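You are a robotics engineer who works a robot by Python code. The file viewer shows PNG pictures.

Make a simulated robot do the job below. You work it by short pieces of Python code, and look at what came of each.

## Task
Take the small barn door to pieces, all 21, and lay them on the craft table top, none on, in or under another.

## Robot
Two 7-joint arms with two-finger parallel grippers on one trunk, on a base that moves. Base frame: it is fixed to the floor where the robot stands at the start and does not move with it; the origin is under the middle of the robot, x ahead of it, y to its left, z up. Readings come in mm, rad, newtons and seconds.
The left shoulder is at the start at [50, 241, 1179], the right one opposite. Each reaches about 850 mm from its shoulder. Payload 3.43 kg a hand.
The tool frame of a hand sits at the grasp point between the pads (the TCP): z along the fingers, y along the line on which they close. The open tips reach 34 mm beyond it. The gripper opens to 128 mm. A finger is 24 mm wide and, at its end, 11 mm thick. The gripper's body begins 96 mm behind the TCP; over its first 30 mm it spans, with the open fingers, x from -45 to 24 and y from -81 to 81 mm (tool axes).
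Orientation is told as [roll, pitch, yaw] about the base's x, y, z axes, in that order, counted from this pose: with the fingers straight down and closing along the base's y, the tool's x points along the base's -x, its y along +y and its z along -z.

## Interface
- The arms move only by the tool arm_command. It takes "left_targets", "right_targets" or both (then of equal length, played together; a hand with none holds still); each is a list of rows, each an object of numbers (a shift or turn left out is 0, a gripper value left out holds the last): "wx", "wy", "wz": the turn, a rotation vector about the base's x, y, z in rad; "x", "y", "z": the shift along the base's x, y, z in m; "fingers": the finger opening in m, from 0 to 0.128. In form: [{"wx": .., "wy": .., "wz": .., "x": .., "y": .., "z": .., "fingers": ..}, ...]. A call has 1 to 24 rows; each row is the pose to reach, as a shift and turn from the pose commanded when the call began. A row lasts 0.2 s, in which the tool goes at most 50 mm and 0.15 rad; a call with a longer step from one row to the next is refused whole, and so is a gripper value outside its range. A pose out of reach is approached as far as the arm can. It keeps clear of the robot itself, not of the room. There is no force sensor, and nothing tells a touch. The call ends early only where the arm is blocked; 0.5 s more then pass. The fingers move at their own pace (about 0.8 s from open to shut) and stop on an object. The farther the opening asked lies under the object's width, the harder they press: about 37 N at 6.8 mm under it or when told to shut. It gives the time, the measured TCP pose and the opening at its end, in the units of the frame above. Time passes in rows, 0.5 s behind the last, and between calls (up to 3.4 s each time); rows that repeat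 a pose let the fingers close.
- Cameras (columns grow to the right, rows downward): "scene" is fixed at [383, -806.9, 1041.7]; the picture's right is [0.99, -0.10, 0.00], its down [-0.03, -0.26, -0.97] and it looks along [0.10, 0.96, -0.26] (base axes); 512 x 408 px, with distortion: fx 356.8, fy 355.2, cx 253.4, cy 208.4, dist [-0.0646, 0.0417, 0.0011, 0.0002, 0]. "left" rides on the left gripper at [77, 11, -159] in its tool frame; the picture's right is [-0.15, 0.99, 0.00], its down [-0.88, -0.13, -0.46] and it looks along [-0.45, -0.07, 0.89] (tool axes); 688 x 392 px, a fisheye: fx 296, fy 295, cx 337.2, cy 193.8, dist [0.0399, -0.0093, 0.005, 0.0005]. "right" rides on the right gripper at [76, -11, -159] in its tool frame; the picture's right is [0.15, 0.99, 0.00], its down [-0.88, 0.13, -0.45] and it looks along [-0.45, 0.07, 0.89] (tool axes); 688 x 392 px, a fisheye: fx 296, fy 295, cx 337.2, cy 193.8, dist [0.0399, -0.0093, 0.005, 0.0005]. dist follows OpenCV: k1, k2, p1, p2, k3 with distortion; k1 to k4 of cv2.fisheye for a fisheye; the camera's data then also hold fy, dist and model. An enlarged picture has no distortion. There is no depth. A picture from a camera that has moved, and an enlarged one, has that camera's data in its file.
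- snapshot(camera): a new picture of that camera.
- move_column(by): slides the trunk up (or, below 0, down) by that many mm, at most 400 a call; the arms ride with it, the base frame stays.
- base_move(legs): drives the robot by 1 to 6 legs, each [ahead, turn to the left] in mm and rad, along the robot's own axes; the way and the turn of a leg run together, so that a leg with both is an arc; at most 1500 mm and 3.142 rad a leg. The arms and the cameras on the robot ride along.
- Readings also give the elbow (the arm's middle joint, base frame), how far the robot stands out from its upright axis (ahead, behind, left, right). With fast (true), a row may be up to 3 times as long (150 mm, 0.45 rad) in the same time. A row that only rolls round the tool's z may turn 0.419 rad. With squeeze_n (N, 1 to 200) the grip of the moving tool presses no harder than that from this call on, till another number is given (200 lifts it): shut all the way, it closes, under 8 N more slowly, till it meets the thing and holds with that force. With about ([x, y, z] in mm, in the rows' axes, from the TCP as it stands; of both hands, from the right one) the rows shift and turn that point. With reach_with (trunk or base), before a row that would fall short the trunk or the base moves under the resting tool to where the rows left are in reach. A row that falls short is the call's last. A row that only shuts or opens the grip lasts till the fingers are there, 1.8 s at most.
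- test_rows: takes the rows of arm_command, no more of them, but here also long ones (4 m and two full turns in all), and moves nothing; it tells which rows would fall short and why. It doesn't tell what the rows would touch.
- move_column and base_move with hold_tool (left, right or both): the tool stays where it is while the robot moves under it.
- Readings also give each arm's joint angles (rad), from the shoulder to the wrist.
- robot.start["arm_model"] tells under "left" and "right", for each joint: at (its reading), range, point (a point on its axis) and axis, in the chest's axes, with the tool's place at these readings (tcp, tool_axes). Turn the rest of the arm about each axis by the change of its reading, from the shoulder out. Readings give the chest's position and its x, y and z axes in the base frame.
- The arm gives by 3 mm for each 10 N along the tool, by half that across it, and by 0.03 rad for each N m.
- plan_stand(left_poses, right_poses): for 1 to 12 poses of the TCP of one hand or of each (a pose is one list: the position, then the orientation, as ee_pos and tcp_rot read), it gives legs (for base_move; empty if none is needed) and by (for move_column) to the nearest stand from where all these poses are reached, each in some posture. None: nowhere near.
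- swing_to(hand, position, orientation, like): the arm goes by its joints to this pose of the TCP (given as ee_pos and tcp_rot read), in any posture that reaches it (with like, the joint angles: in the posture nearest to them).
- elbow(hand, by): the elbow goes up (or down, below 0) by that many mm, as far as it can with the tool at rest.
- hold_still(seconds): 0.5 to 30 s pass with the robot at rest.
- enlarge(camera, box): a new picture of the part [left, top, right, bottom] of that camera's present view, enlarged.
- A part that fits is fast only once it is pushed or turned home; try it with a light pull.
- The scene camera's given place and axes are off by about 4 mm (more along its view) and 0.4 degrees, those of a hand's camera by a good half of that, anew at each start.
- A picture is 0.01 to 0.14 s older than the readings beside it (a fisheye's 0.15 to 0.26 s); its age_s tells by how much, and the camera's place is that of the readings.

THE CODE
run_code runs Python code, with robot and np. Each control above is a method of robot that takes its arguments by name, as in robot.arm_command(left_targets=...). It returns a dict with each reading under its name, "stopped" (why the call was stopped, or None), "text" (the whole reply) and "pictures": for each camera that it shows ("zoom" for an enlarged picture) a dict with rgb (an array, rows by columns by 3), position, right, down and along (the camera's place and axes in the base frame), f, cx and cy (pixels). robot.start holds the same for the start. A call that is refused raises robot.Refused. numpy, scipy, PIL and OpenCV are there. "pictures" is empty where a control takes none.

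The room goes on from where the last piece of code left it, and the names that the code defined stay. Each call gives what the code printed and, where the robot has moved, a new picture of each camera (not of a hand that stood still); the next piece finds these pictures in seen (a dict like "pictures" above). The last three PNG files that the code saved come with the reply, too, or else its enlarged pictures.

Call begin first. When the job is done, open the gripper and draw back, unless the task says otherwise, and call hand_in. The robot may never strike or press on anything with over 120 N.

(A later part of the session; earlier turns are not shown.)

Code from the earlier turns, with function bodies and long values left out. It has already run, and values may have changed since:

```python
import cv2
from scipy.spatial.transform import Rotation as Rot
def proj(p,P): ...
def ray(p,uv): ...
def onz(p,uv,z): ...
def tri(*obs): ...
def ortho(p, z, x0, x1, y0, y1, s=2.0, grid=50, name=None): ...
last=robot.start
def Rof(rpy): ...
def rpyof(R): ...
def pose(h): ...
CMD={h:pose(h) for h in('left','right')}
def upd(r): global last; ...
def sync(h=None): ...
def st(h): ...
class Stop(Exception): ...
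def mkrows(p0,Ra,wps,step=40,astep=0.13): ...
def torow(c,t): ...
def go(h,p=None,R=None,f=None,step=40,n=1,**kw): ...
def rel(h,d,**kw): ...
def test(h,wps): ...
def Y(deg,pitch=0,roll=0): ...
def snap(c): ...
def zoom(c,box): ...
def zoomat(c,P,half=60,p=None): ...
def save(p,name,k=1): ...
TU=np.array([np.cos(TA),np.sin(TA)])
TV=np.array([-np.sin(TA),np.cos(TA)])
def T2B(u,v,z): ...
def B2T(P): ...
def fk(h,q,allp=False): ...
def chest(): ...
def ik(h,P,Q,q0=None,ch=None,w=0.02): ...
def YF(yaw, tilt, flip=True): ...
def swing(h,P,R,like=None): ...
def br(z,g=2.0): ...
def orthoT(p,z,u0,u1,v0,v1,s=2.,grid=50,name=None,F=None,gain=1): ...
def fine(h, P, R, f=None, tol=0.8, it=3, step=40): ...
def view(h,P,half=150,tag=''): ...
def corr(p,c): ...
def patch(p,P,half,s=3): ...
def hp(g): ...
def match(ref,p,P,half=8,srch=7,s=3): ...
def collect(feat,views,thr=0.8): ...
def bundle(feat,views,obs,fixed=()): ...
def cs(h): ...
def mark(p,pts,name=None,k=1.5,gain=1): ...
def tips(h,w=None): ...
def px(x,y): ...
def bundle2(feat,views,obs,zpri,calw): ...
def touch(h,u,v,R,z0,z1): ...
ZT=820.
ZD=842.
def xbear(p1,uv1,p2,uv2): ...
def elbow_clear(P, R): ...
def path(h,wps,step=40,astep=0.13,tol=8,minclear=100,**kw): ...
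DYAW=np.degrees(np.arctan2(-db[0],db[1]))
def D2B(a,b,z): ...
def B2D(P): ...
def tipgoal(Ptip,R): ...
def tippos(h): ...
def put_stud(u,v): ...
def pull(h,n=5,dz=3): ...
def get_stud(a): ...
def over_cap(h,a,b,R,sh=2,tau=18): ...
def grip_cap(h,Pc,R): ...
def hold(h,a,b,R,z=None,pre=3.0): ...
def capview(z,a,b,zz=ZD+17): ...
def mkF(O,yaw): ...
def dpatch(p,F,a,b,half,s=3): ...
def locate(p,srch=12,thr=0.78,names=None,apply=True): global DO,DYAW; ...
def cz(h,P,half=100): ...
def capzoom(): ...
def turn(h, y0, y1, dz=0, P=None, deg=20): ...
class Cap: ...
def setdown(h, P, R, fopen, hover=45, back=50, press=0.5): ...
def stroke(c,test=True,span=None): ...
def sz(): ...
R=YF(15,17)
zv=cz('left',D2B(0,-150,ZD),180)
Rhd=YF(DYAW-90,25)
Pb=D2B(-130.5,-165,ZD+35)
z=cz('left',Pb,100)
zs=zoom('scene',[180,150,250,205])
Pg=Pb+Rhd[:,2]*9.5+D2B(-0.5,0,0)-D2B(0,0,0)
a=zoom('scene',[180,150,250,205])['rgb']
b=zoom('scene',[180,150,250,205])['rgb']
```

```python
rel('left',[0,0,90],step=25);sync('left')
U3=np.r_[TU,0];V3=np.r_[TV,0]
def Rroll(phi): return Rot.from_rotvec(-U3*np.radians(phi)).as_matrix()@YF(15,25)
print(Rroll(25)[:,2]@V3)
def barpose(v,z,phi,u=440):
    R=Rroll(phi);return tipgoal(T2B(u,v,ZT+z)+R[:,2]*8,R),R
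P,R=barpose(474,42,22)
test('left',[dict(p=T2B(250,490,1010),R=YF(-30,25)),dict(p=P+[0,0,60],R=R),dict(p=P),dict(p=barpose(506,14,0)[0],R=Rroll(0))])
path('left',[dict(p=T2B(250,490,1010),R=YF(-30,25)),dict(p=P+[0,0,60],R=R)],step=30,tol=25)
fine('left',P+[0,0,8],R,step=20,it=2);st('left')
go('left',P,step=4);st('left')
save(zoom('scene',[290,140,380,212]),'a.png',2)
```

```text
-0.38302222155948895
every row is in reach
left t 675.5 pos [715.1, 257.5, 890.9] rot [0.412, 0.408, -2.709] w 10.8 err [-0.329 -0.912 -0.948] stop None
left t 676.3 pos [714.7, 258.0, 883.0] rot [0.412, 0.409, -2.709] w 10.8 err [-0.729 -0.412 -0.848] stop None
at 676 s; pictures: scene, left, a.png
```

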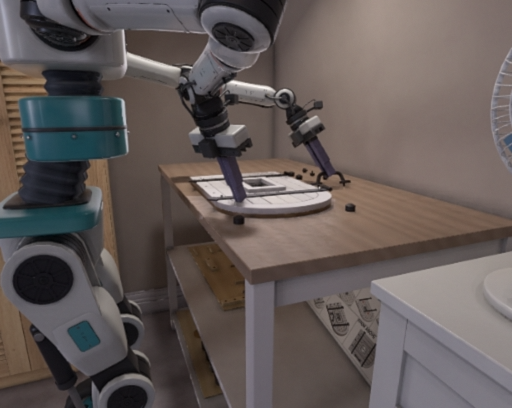

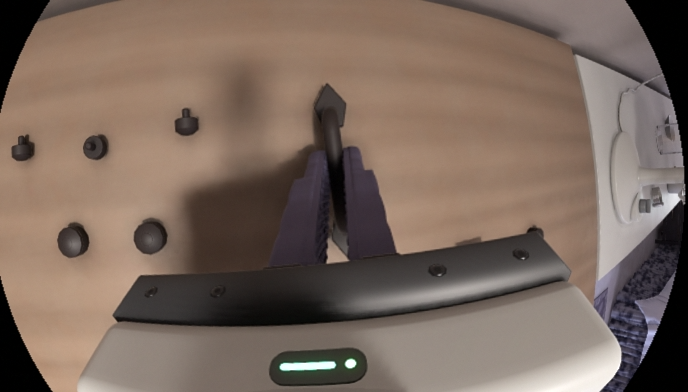

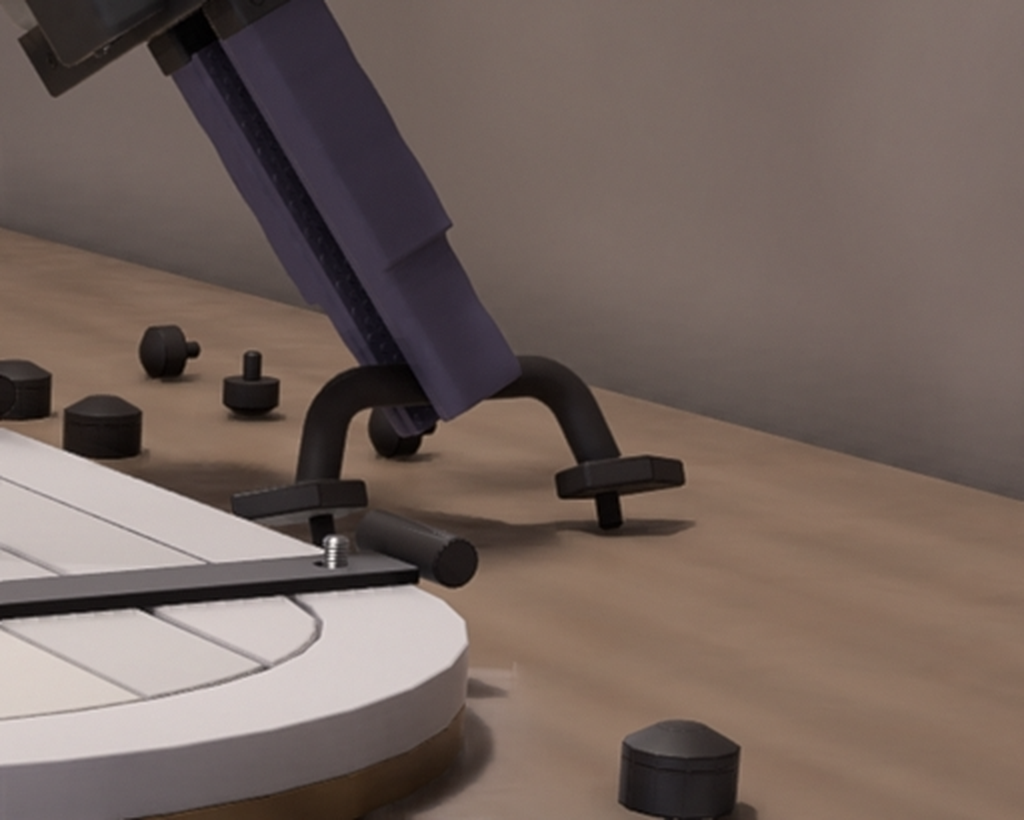

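```python
rel('left',[0,0,5]);P,R=barpose(474,42,22,452);go('left',P+[0,0,5]);go('left',P,step=3)
go('left',f=16,n=4)
wps=[]
for v,z,phi in [(480,39,20),(488,34,18),(496,28,15),(502,22,12),(507,17.5,10)]:
    P,R=barpose(v,z,phi,452);wps.append(dict(p=P,R=R,n=2))
path('left',wps);st('left');a=zoom('scene',[290,140,380,212])['rgb']
go('left',CMD['left'][0]+V3*3,f=30,n=4);st('left')
rel('left',[0,0,60],step=15,tol=25);sync('left')
b=zoom('scene',[290,140,380,212])['rgb'];save(np.hstack([a,b]),'a.png',1.8)
```

```text
left t 682.4 pos [719.0, 289.8, 858.6] rot [0.19, 0.432, -2.801] w 16.3 err [-0.705  0.981 -2.106] stop None
left t 684.4 pos [717.7, 289.5, 859.7] rot [0.19, 0.436, -2.802] w 29.7 err [-1.228 -2.217 -1.006] stop None
at 686 s; pictures: scene, left, a.png
```

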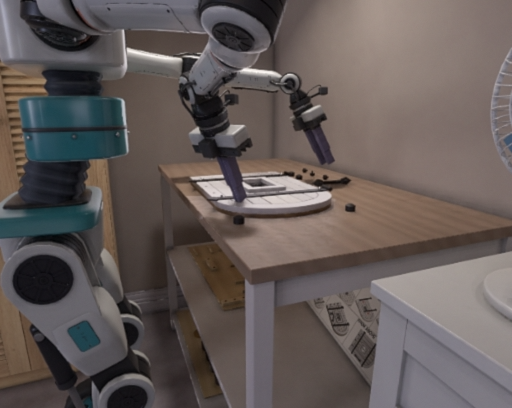

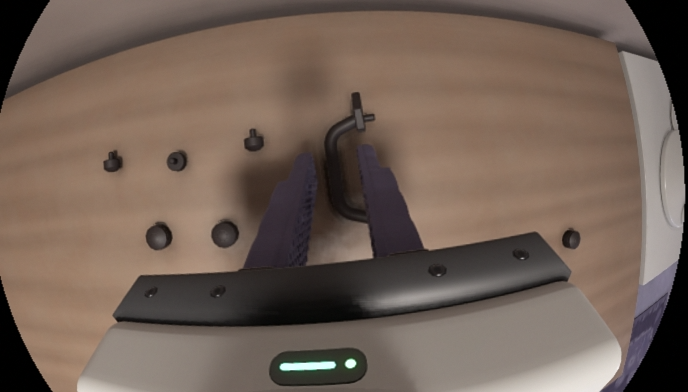

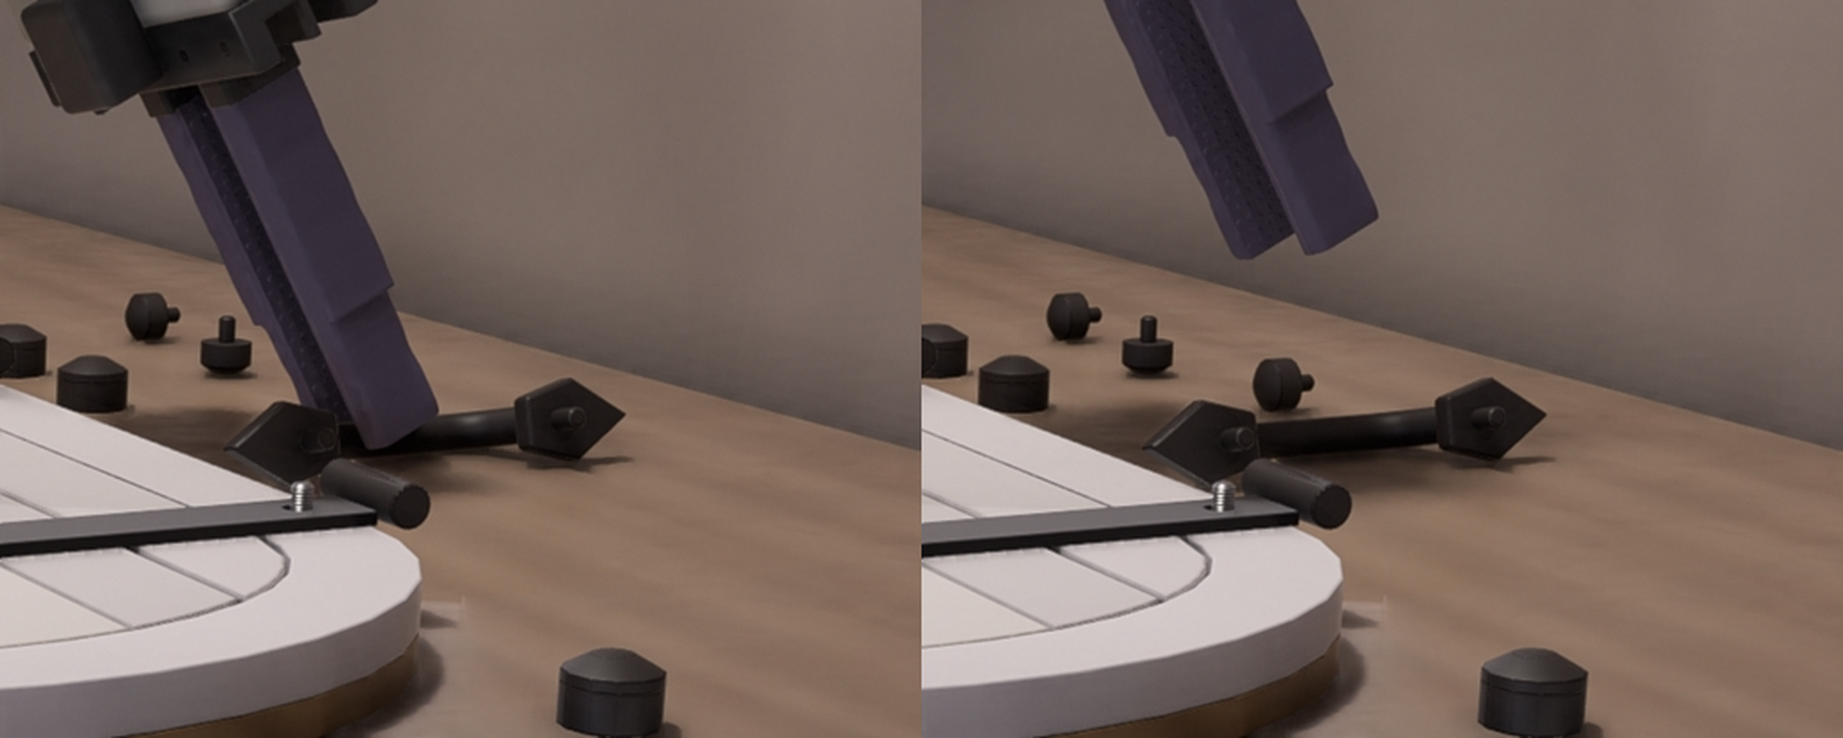

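```python
rel('right',[0,0,70],step=20,tol=25);sync('right');go('right',T2B(60,40,1080),Y(-90),tol=25);sync('right')
go('left',T2B(230,540,1010),YF(DYAW,0),f=110,tol=25);sync('left')
zv=cz('left',D2B(0,-150,ZD),180);locate(zv)
Rst=YF(DYAW,0);Ps=D2B(10,-286,ZD+0.4)
go('left',tipgoal(Ps,Rst)+[0,0,70],Rst,f=32,tol=25);fine('left',tipgoal(Ps,Rst)+[0,0,20],Rst,f=32);st('left')
z=cz('left',Ps,90);orthoT(z,ZD+4,-60,80,-346,-226,6,10,'a.png',F=D2B);
for v in (1040,985): print(elbow_clear(T2B(205,v,854),YF(15,0)))
test('left',[dict(p=T2B(270,780,930),R=YF(15,0)),dict(p=T2B(205,1040,920)),dict(p=T2B(205,1040,854))])
```

```text
door shift [0.975 0.284] -0.16 ['c0', 'j0', 'j6', 'j1', 'j2', 'j3', 'j4', 'j5', 'a1', 'a2', 'a3', 'a5'] [ 0.4  1.   0.4 10.6  1.   0.3  0.8  0.9  0.8  0.4  1.7  0.3]
left t 696.5 pos [531.4, 55.2, 897.3] rot [0.0, 0.003, -2.895] w 32.0 err [ 0.653 -0.789  0.9  ] stop None
(np.float64(128.949191485975), np.float64(589.1876330704628))
(np.float64(108.69783039034184), np.float64(555.2895772526832))
every row is in reach
at 697 s; pictures: scene, right, left, a.png
```

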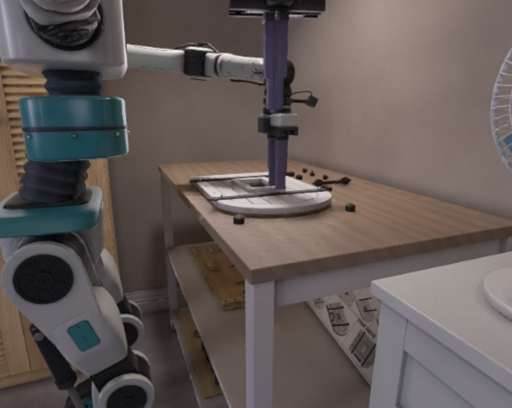

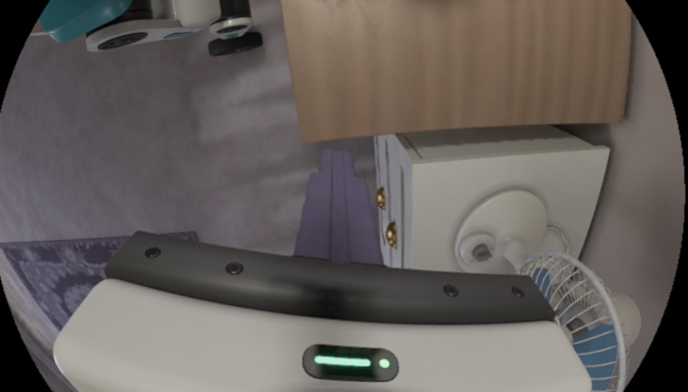

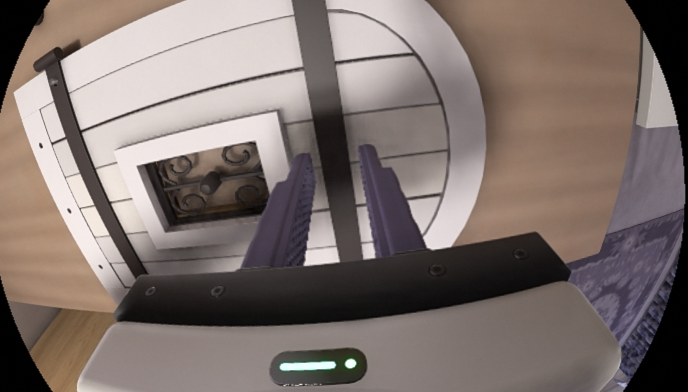

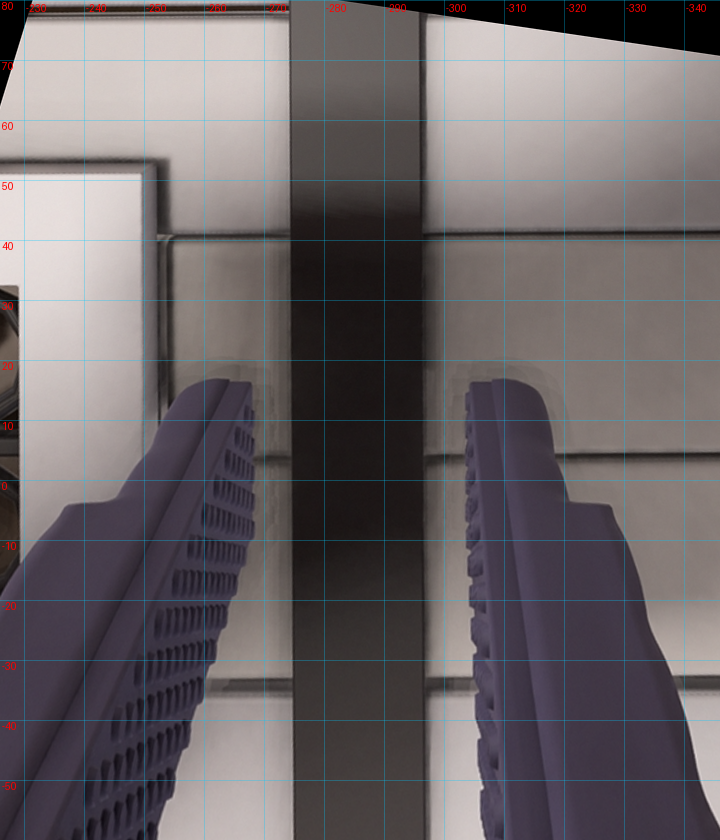

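```python
def land(h,P,R,over=4,back=0.4):
    # go down in small steps till the fingertips touch; leave them just touching
    fine(h,P+[0,0,5],R,step=10,it=2,tol=1.0);e0=pose(h)[0][2]-CMD[h][0][2];log=[]
    for z in np.arange(3,-over-.1,-1.5):
        go(h,P+[0,0,z],n=1);m=pose(h)[0][2];log.append((float(z),round(float(m-P[2]),1)))
        if m-CMD[h][0][2]-e0>2.0: break
    print('land',log);go(h,np.r_[P[:2],m-e0+back],n=1);return m
Ps=D2B(12,-285.3,ZD)
land('left',tipgoal(Ps,Rst),Rst)
go('left',f=0,n=5,squeeze_n=200);st('left')
a=zoom('scene',[190,150,340,230])['rgb']
pull('left',5,3)
b=zoom('scene',[190,150,340,230])['rgb'];save(np.vstack([a[80:330],b[80:330]]),'a.png',2.2)
```

```text
land [(3.0, 2.9), (1.5, 2.8), (0.0, 2.8)]
left t 702.2 pos [532.2, 57.7, 877.6] rot [0.008, 0.003, -2.894] w 21.5 err [-0.318  0.547 -2.3  ] stop None
pull [-3.1, -2.2, -3.1, -1.9, -1.2] w 21.5
at 705 s; pictures: scene, left, a.png
```

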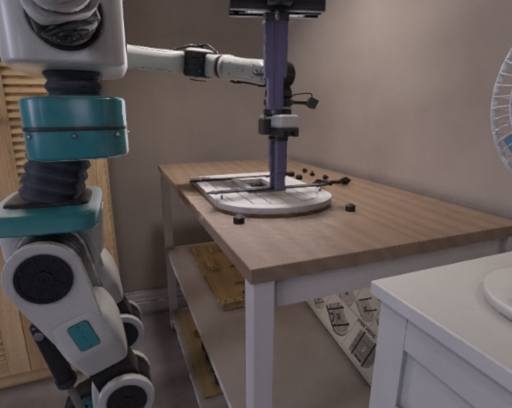

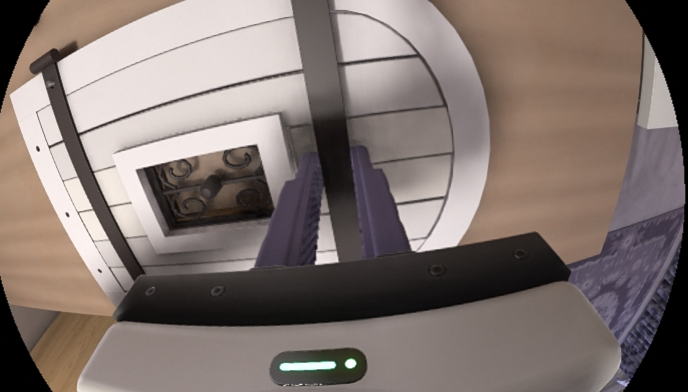

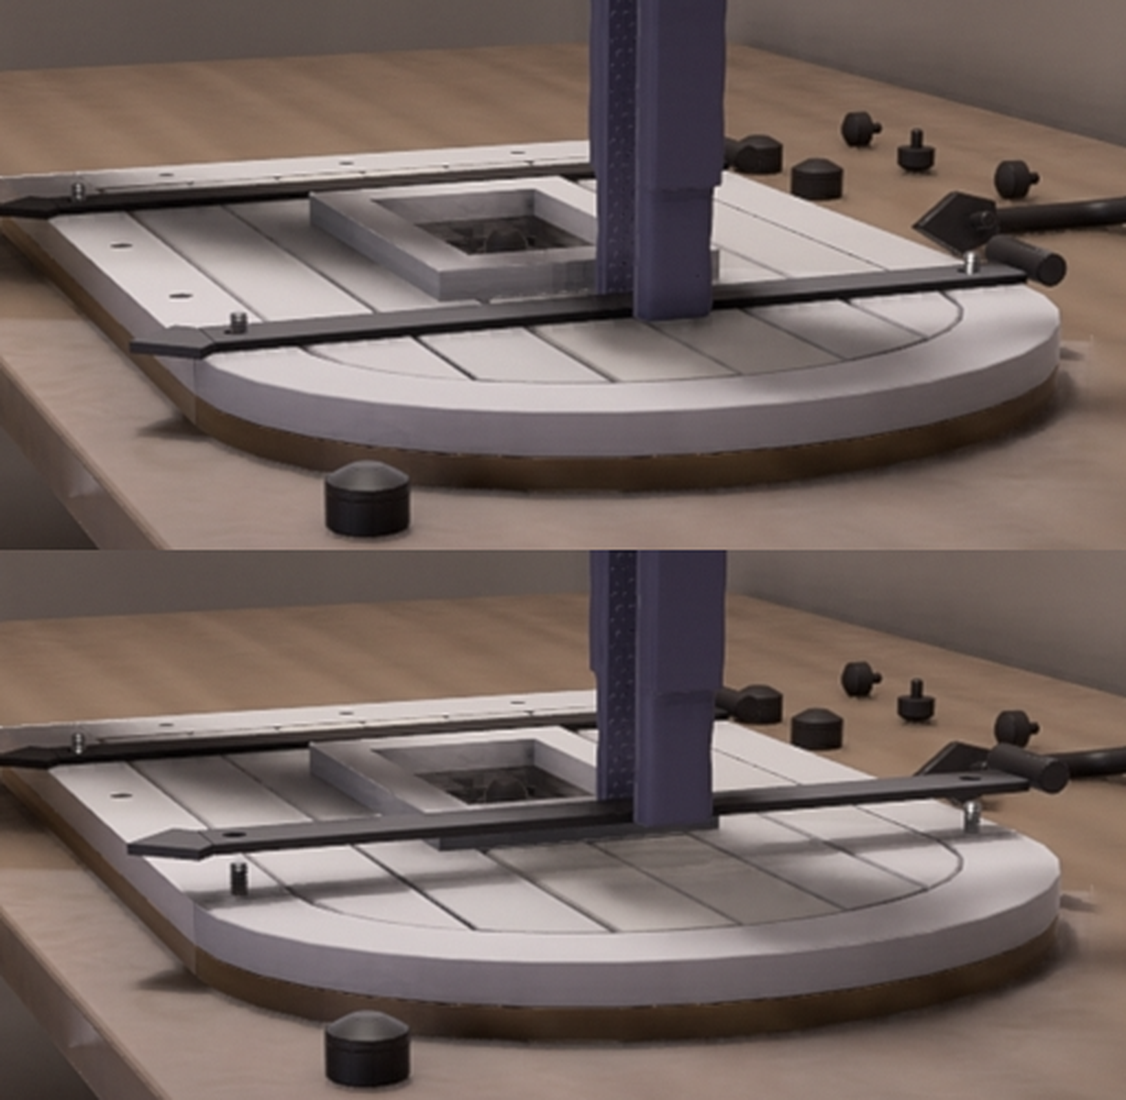

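```python
ZD=843.;ZT=820.5
def layflat(h,P,R,fopen,back=55,over=5):
    go(h,P+[0,0,40],R,tol=25,step=25,minclear=95)
    fine(h,P+[0,0,7],R,step=15,it=2,tol=1.0);e0=pose(h)[0][2]-CMD[h][0][2];log=[]
    for z in np.arange(4,-over-.1,-1.5):
        go(h,P+[0,0,z],n=1);m=pose(h)[0][2];log.append((float(z),round(float(m-P[2]),1)))
        if m-CMD[h][0][2]-e0>2.0 and z<2: break
    print('lay',log);rel(h,[0,0,1.0]);go(h,f=fopen,n=4);rel(h,[0,0,back],step=15,tol=25);sync(h)
rel('left',[0,0,50],step=20);sync('left');R=YF(15,0)
path('left',[dict(p=T2B(250,600,945),R=R),dict(p=T2B(270,800,945)),dict(p=T2B(235,950,930)),dict(p=T2B(207,1040,910))],step=25,tol=25);print(B2T(last['left_elbow']))
layflat('left',T2B(207,1040,ZT+34+0.3),R,36)
print(B2T(last['left_elbow']))
```

```text
[ -72.518  926.333 1186.9  ]
lay [(4.0, 4.3), (2.5, 3.0), (1.0, 2.1), (-0.5, -0.3), (-2.0, 0.7), (-3.5, -0.2)]
[ -69.479  925.312 1187.   ]
at 722 s; pictures: scene, left
```

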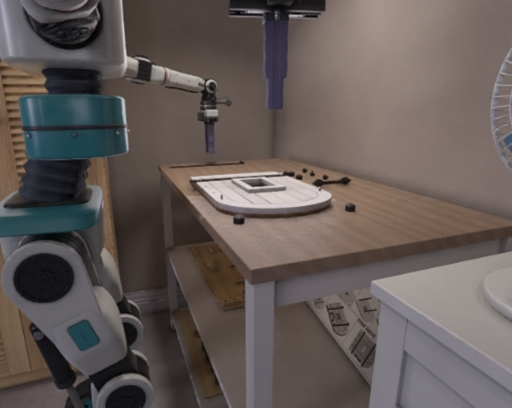

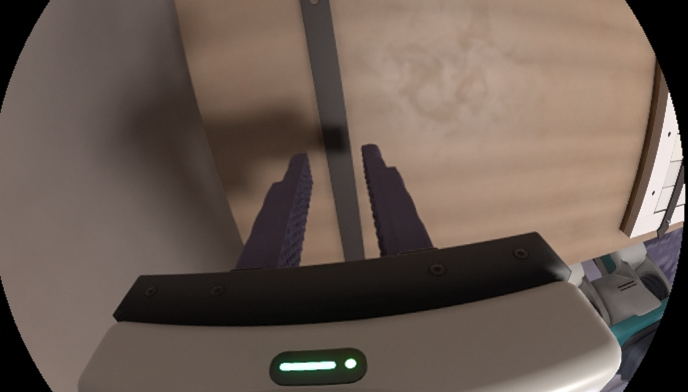

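```python
path('left',[dict(p=T2B(235,950,945)),dict(p=T2B(270,800,945)),dict(p=T2B(215,600,945))],tol=25);sync('left')
Ps=D2B(12,-45.5,ZD)
fine('left',tipgoal(Ps,Rst)+[0,0,20],Rst,f=32);st('left')
z=cz('left',Ps,90);im=orthoT(z,ZD+4,-60,80,-105,15,6,10,'a.png',F=D2B)
g=cv2.cvtColor(orthoT(z,ZD+4,30,50,-70,-20,6,0,F=D2B),cv2.COLOR_RGB2GRAY).astype(float).mean(0);d=np.diff(g);bl=-20-(np.argmin(d)+1)/6;br_=-20-(np.argmax(d)+1)/6;print(bl,br_)
```

```text
left t 727.6 pos [475.0, 290.1, 897.4] rot [-0.008, -0.003, -2.903] w 32.7 err [0.598 0.296 0.4  ] stop None
-32.833333333333336 -56.666666666666664
at 728 s; pictures: scene, left, a.png
```

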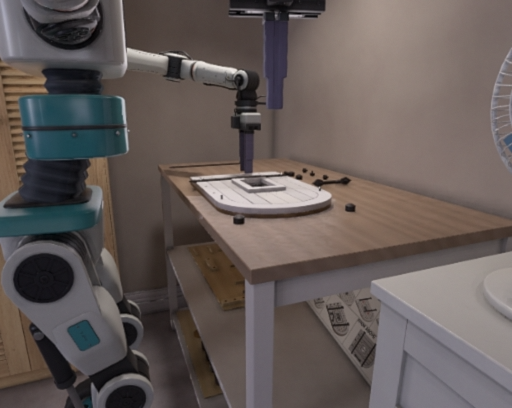

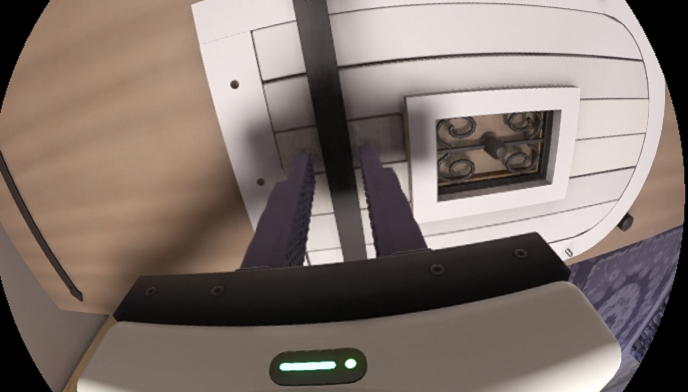

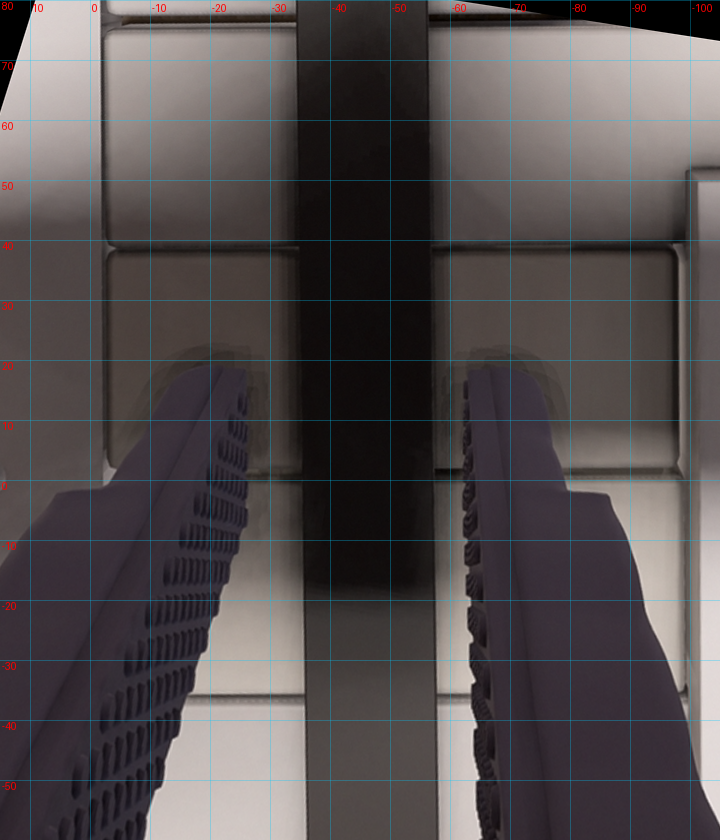

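```python
Ps=D2B(12,-46,ZD);R=YF(DYAW+0.6,0)
land('left',tipgoal(Ps,R),R,back=0)
go('left',f=0,n=5,squeeze_n=200);st('left')
pull('left',5,3)
save(zoom('scene',[180,150,310,230]),'a.png',2.2)
```

```text
land [(3.0, 4.3), (1.5, 1.8), (0.0, 0.0), (-1.5, 0.9)]
left t 734.2 pos [472.7, 289.3, 878.3] rot [0.0, 0.002, -2.891] w 21.2 err [-1.823 -0.019  0.2  ] stop None
pull [-1.3, -2.6, -1.3, -1.1, -0.9] w 21.2
at 737 s; pictures: scene, left, a.png
```

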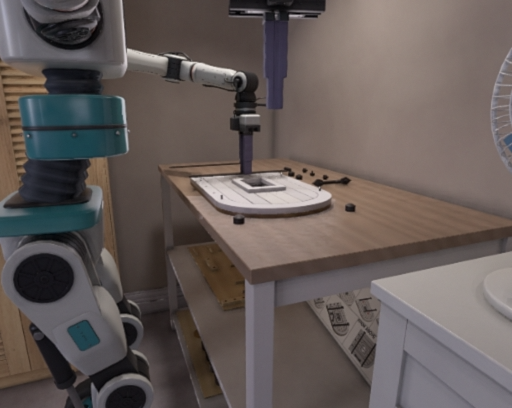

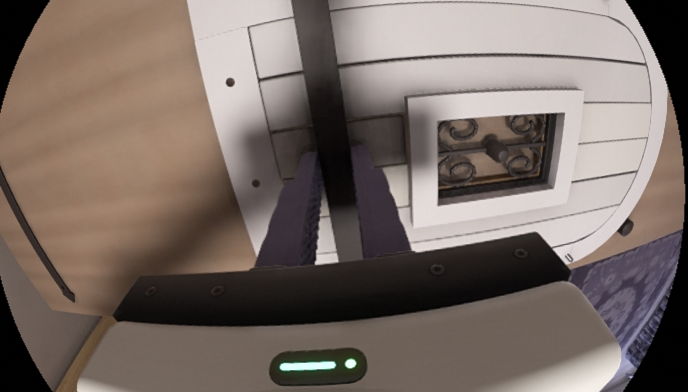

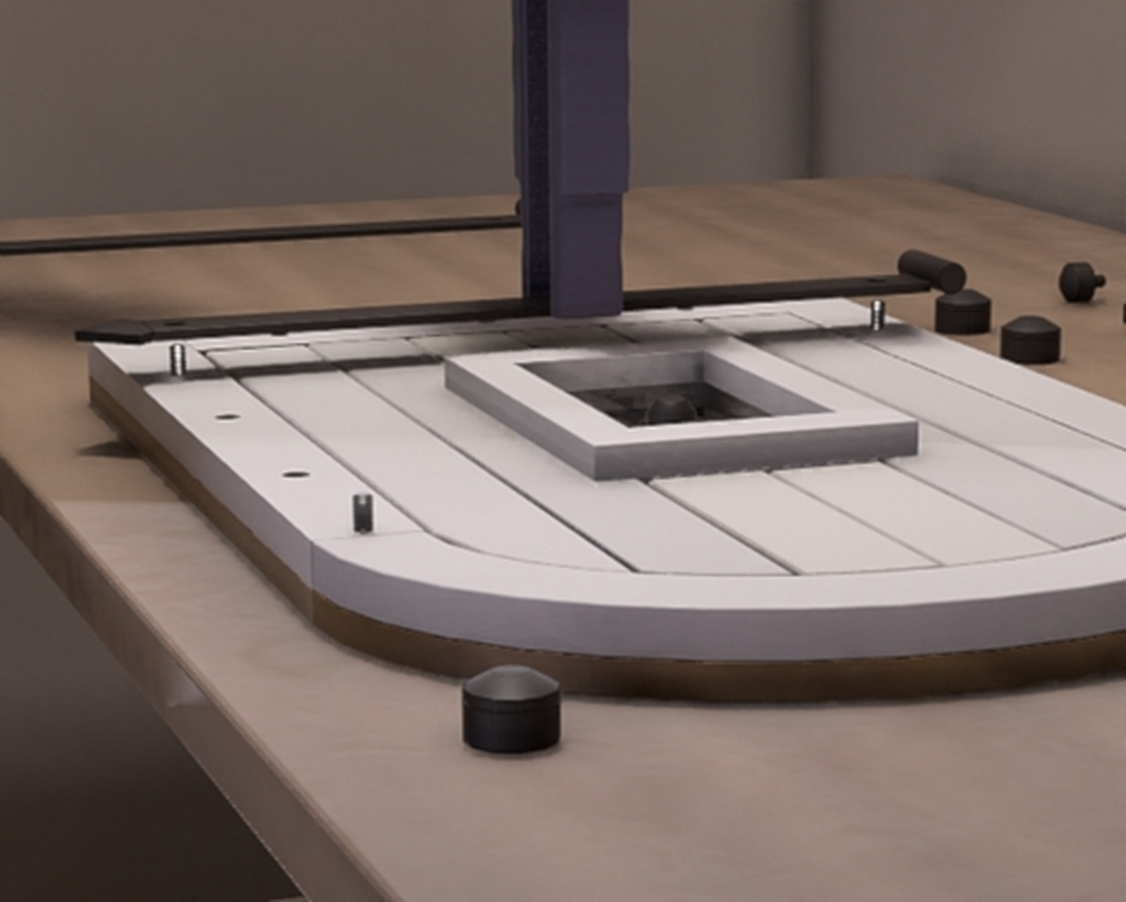

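```python
rel('left',[0,0,50],step=20);sync('left');R=YF(15,0)
path('left',[dict(p=T2B(250,680,945),R=R),dict(p=T2B(270,800,945)),dict(p=T2B(235,930,930)),dict(p=T2B(212,985,910))],step=25,tol=25)
layflat('left',T2B(212,985,ZT+34+0.3),R,34)
path('left',[dict(p=T2B(240,900,960)),dict(p=T2B(260,800,1020))],tol=25);sync('left')
Rw=YF(DYAW+90,25);Pw=D2B(0,-174+5,ZD+0.8+5.1)
go('right',T2B(130,300,1020),Y(-80),f=127,tol=25);sync('right')
go('right',tipgoal(Pw,Rw)+[0,0,70],Rw,tol=25);fine('right',tipgoal(Pw,Rw)+[0,0,25],Rw);st('right')
z=cz('right',Pw,130);orthoT(z,ZD+10,-90,90,-270,-80,5,10,'a.png',F=D2B);
```

```text
lay [(4.0, 5.8), (2.5, 4.0), (1.0, 2.2), (-0.5, 1.0), (-2.0, -1.3), (-3.5, -1.4), (-5.0, -1.4)]
right t 759.7 pos [496.6, 155.7, 905.6] rot [0.0, 0.431, -1.329] w 127.1 err [0.428 2.563 0.886] stop None
at 760 s; pictures: scene, right, left, a.png
```

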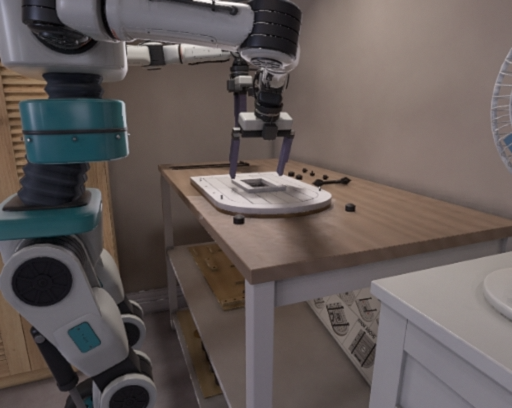

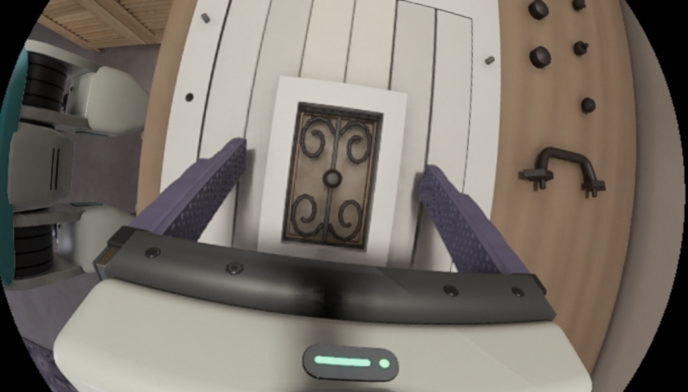

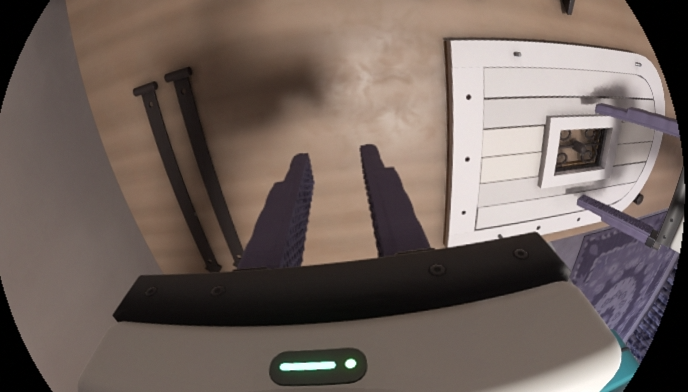

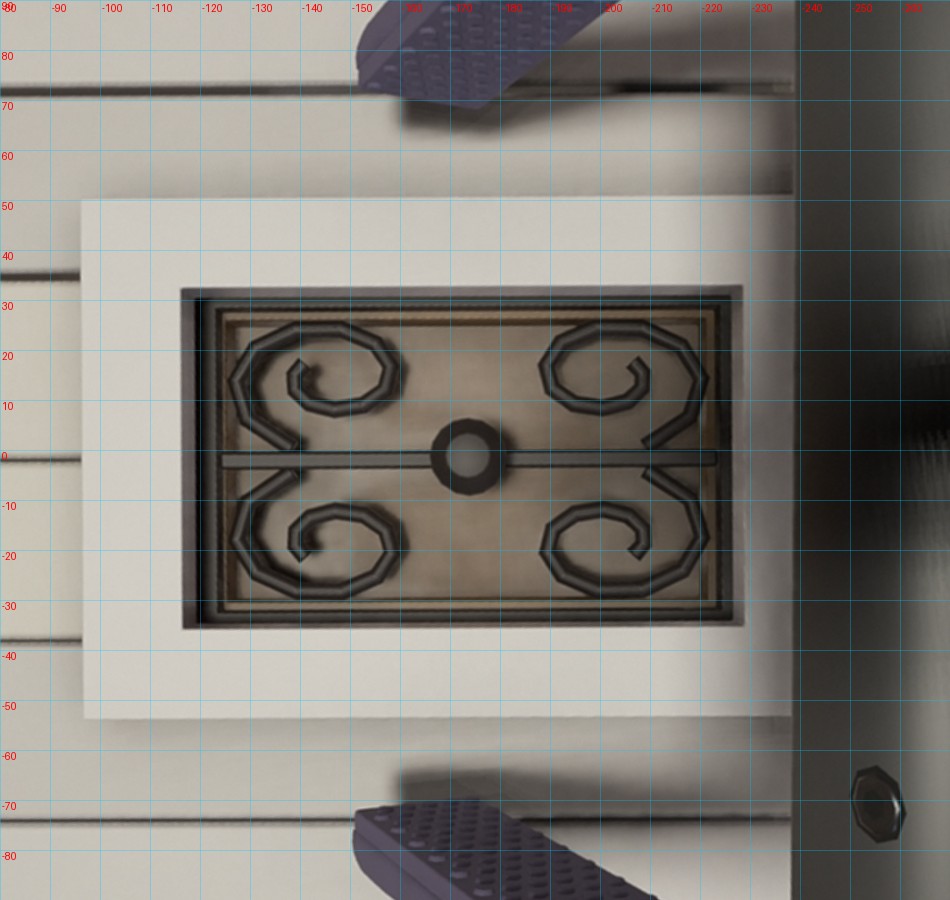

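```python
Pw=D2B(-1.3,-172.5+4,ZD+5.1);Rw=YF(DYAW+90.3,25)
land('right',tipgoal(Pw,Rw),Rw,back=0.3)
go('right',f=80,n=5,squeeze_n=200);st('right')
a=zoom('scene',[190,150,340,230])['rgb']
pull('right',5,3)
b=zoom('scene',[190,150,340,230])['rgb'];save(np.vstack([a[80:330],b[80:330]]),'a.png',2.2)
```

```text
land [(3.0, 4.2), (1.5, 3.3), (0.0, 1.1), (-1.5, -0.1), (-3.0, -0.2)]
right t 766.7 pos [495.0, 154.8, 880.6] rot [0.011, 0.444, -1.319] w 102.9 err [0.137 1.474 1.886] stop None
pull [0.2, 1.1, -1.0, -0.2, 0.7] w 102.9
at 770 s; pictures: scene, right, a.png
```

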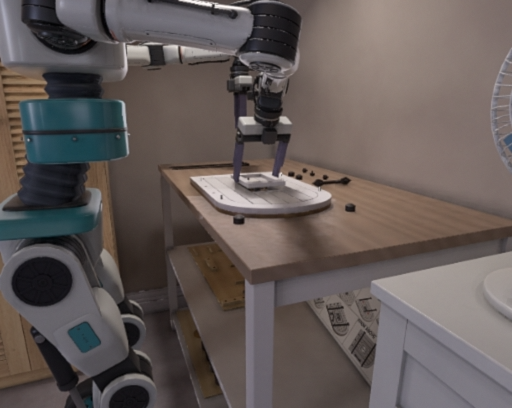

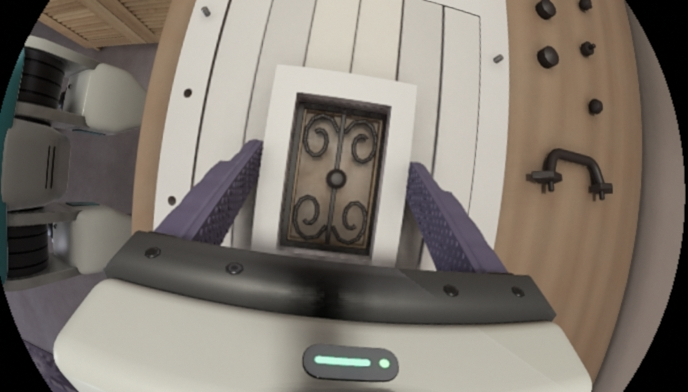

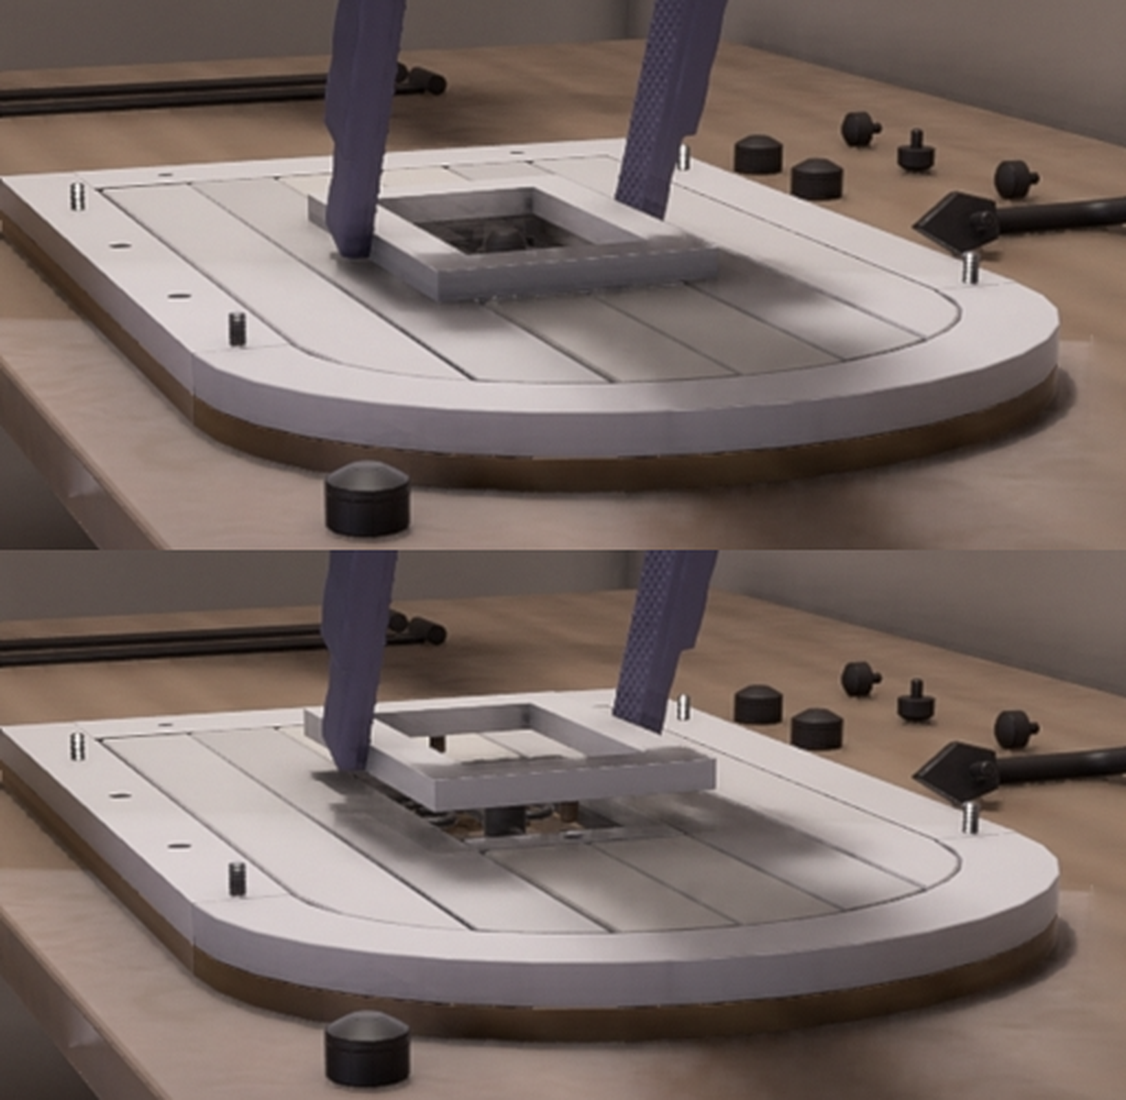

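```python
rel('right',[0,0,70],step=20);sync('right')
R=Rroll(5);P=tipgoal(T2B(452,245,ZT+9+5.6),R)
wps=[dict(p=T2B(280,330,975),R=YF(55,25)),dict(p=P+[0,0,70],R=R)]
test('right',wps+[dict(p=P)])
path('right',wps,step=25,tol=25)
layflat('right',P,R,124,over=4)
save(zoom('scene',[300,150,440,260]),'a.png',2)
```

```text
every row is in reach
lay [(4.0, 4.7), (2.5, 2.6), (1.0, 0.4), (-0.5, 0.0), (-2.0, -0.1), (-3.5, -0.3)]
at 783 s; pictures: scene, right, a.png
```

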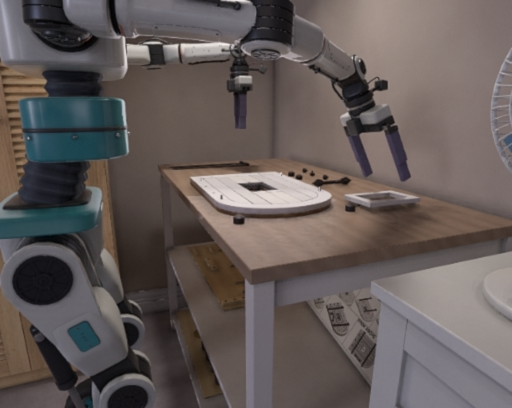

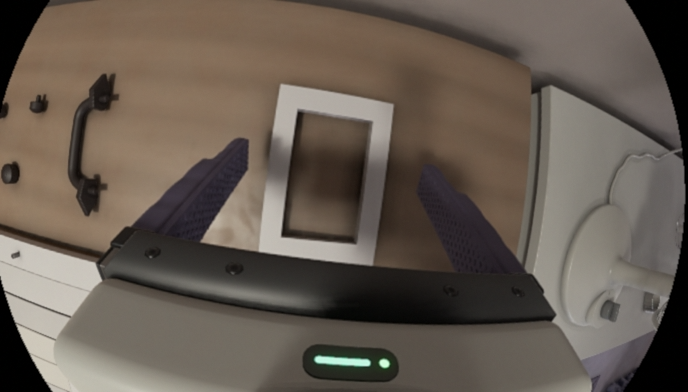

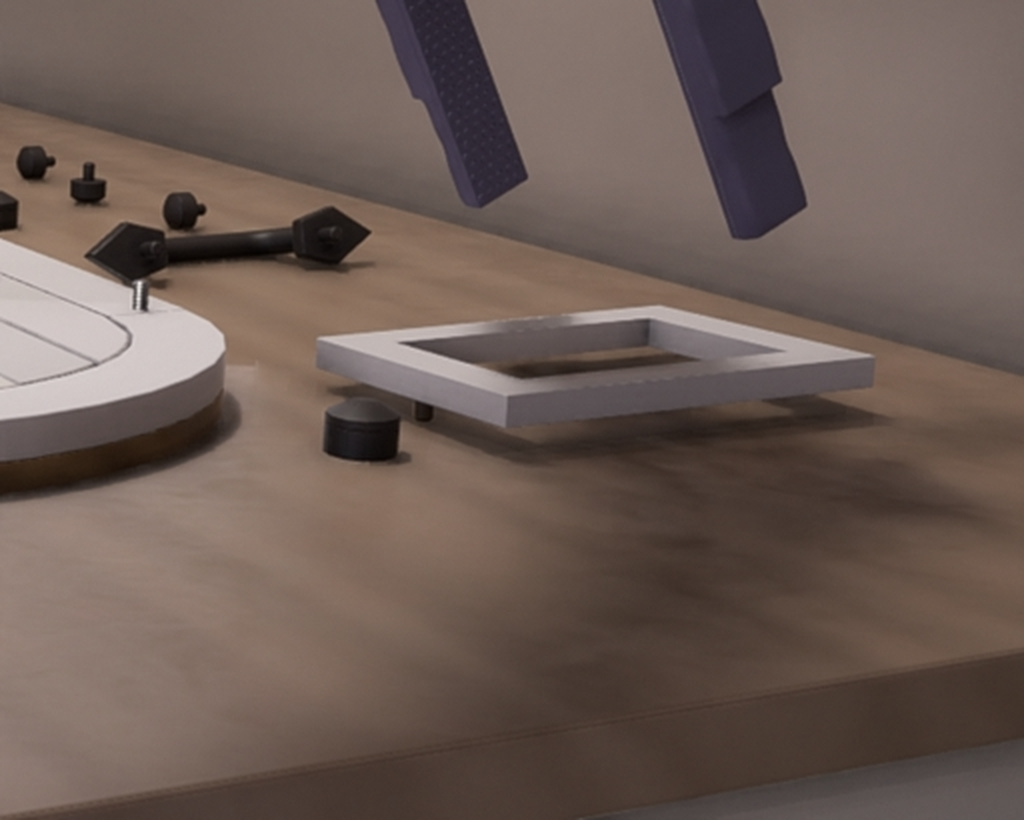

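```python
rel('right',[0,0,50],tol=25)
Rg=Y(DYAW-90);Pk=D2B(-1.3,-173,ZD-4)
path('right',[dict(p=T2B(260,350,980),R=YF(60,10)),dict(p=tipgoal(Pk,Rg)+[0,0,80],R=Rg)],tol=25);go('right',f=36)
fine('right',tipgoal(Pk,Rg)+[0,0,30],Rg);st('right')
z=cz('right',Pk,100);mark(z,[D2B(-1.3,-173,ZD+k) for k in(-10,0,5,10)],'a.png',gain=1.3)
save(zoom('scene',[230,160,290,205]),'b.png',2)
```

```text
right t 790.8 pos [492.1, 164.7, 904.1] rot [-0.003, 0.001, -1.324] w 35.9 err [-0.298  1.818  1.1  ] stop None
at 791 s; pictures: scene, right, a.png, b.png
```

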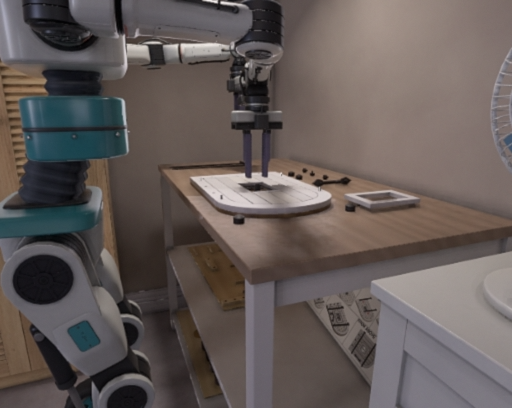

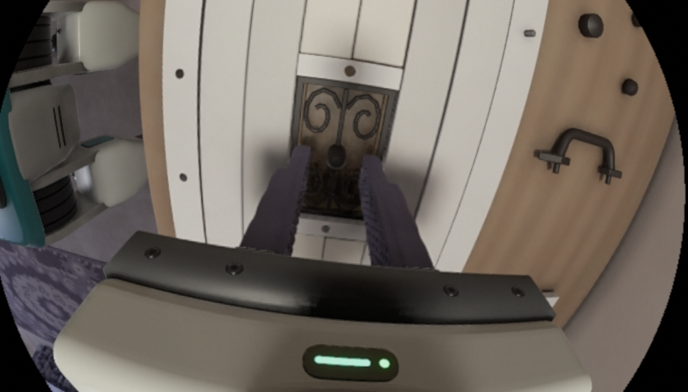

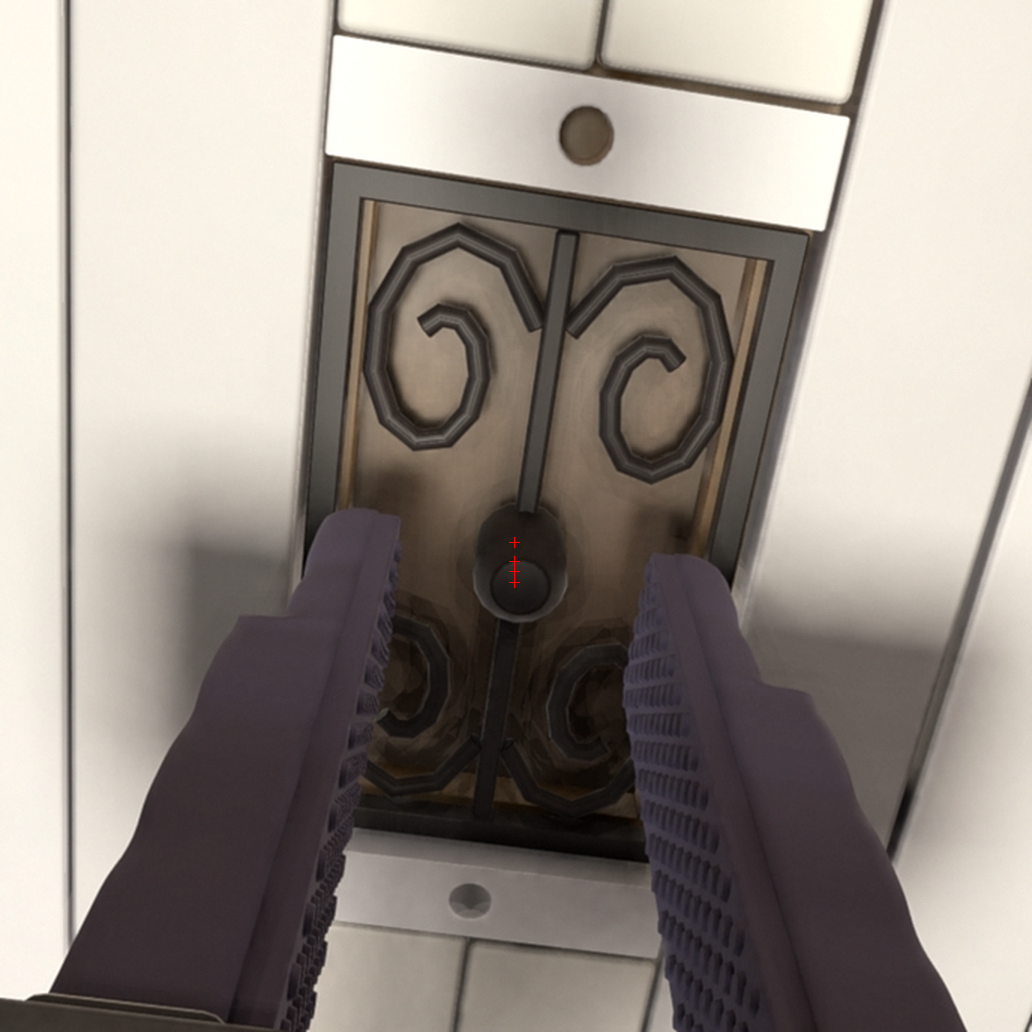

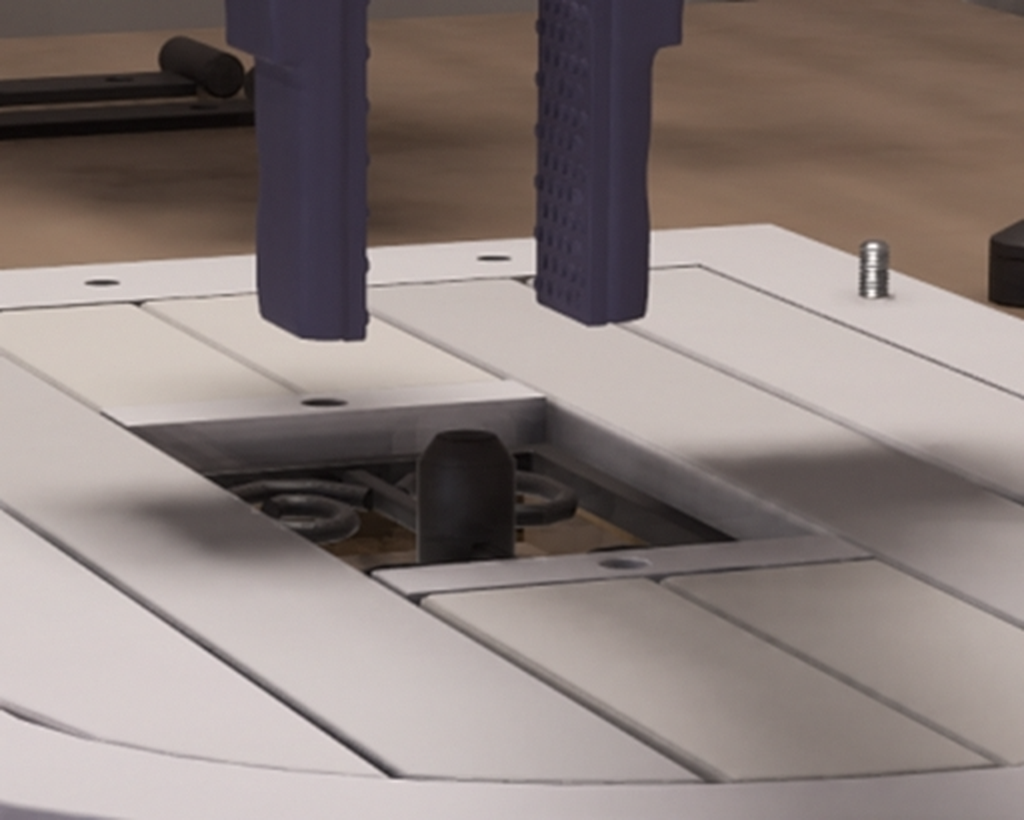

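```python
Pk=D2B(-0.4,-173.5,ZD-6)
fine('right',tipgoal(Pk,Rg),Rg,step=12,it=2);go('right',f=0,n=5,squeeze_n=200);st('right')
pull('right',4,6)
save(zoom('scene',[220,155,300,215]),'b.png',2)
```

```text
right t 795.2 pos [493.3, 162.7, 869.0] rot [-0.002, 0.002, -1.324] w 15.0 err [-0.092  0.085 -2.   ] stop None
pull [-1.0, -0.8, -1.3, -1.3] w 15.0
at 798 s; pictures: scene, right, b.png
```

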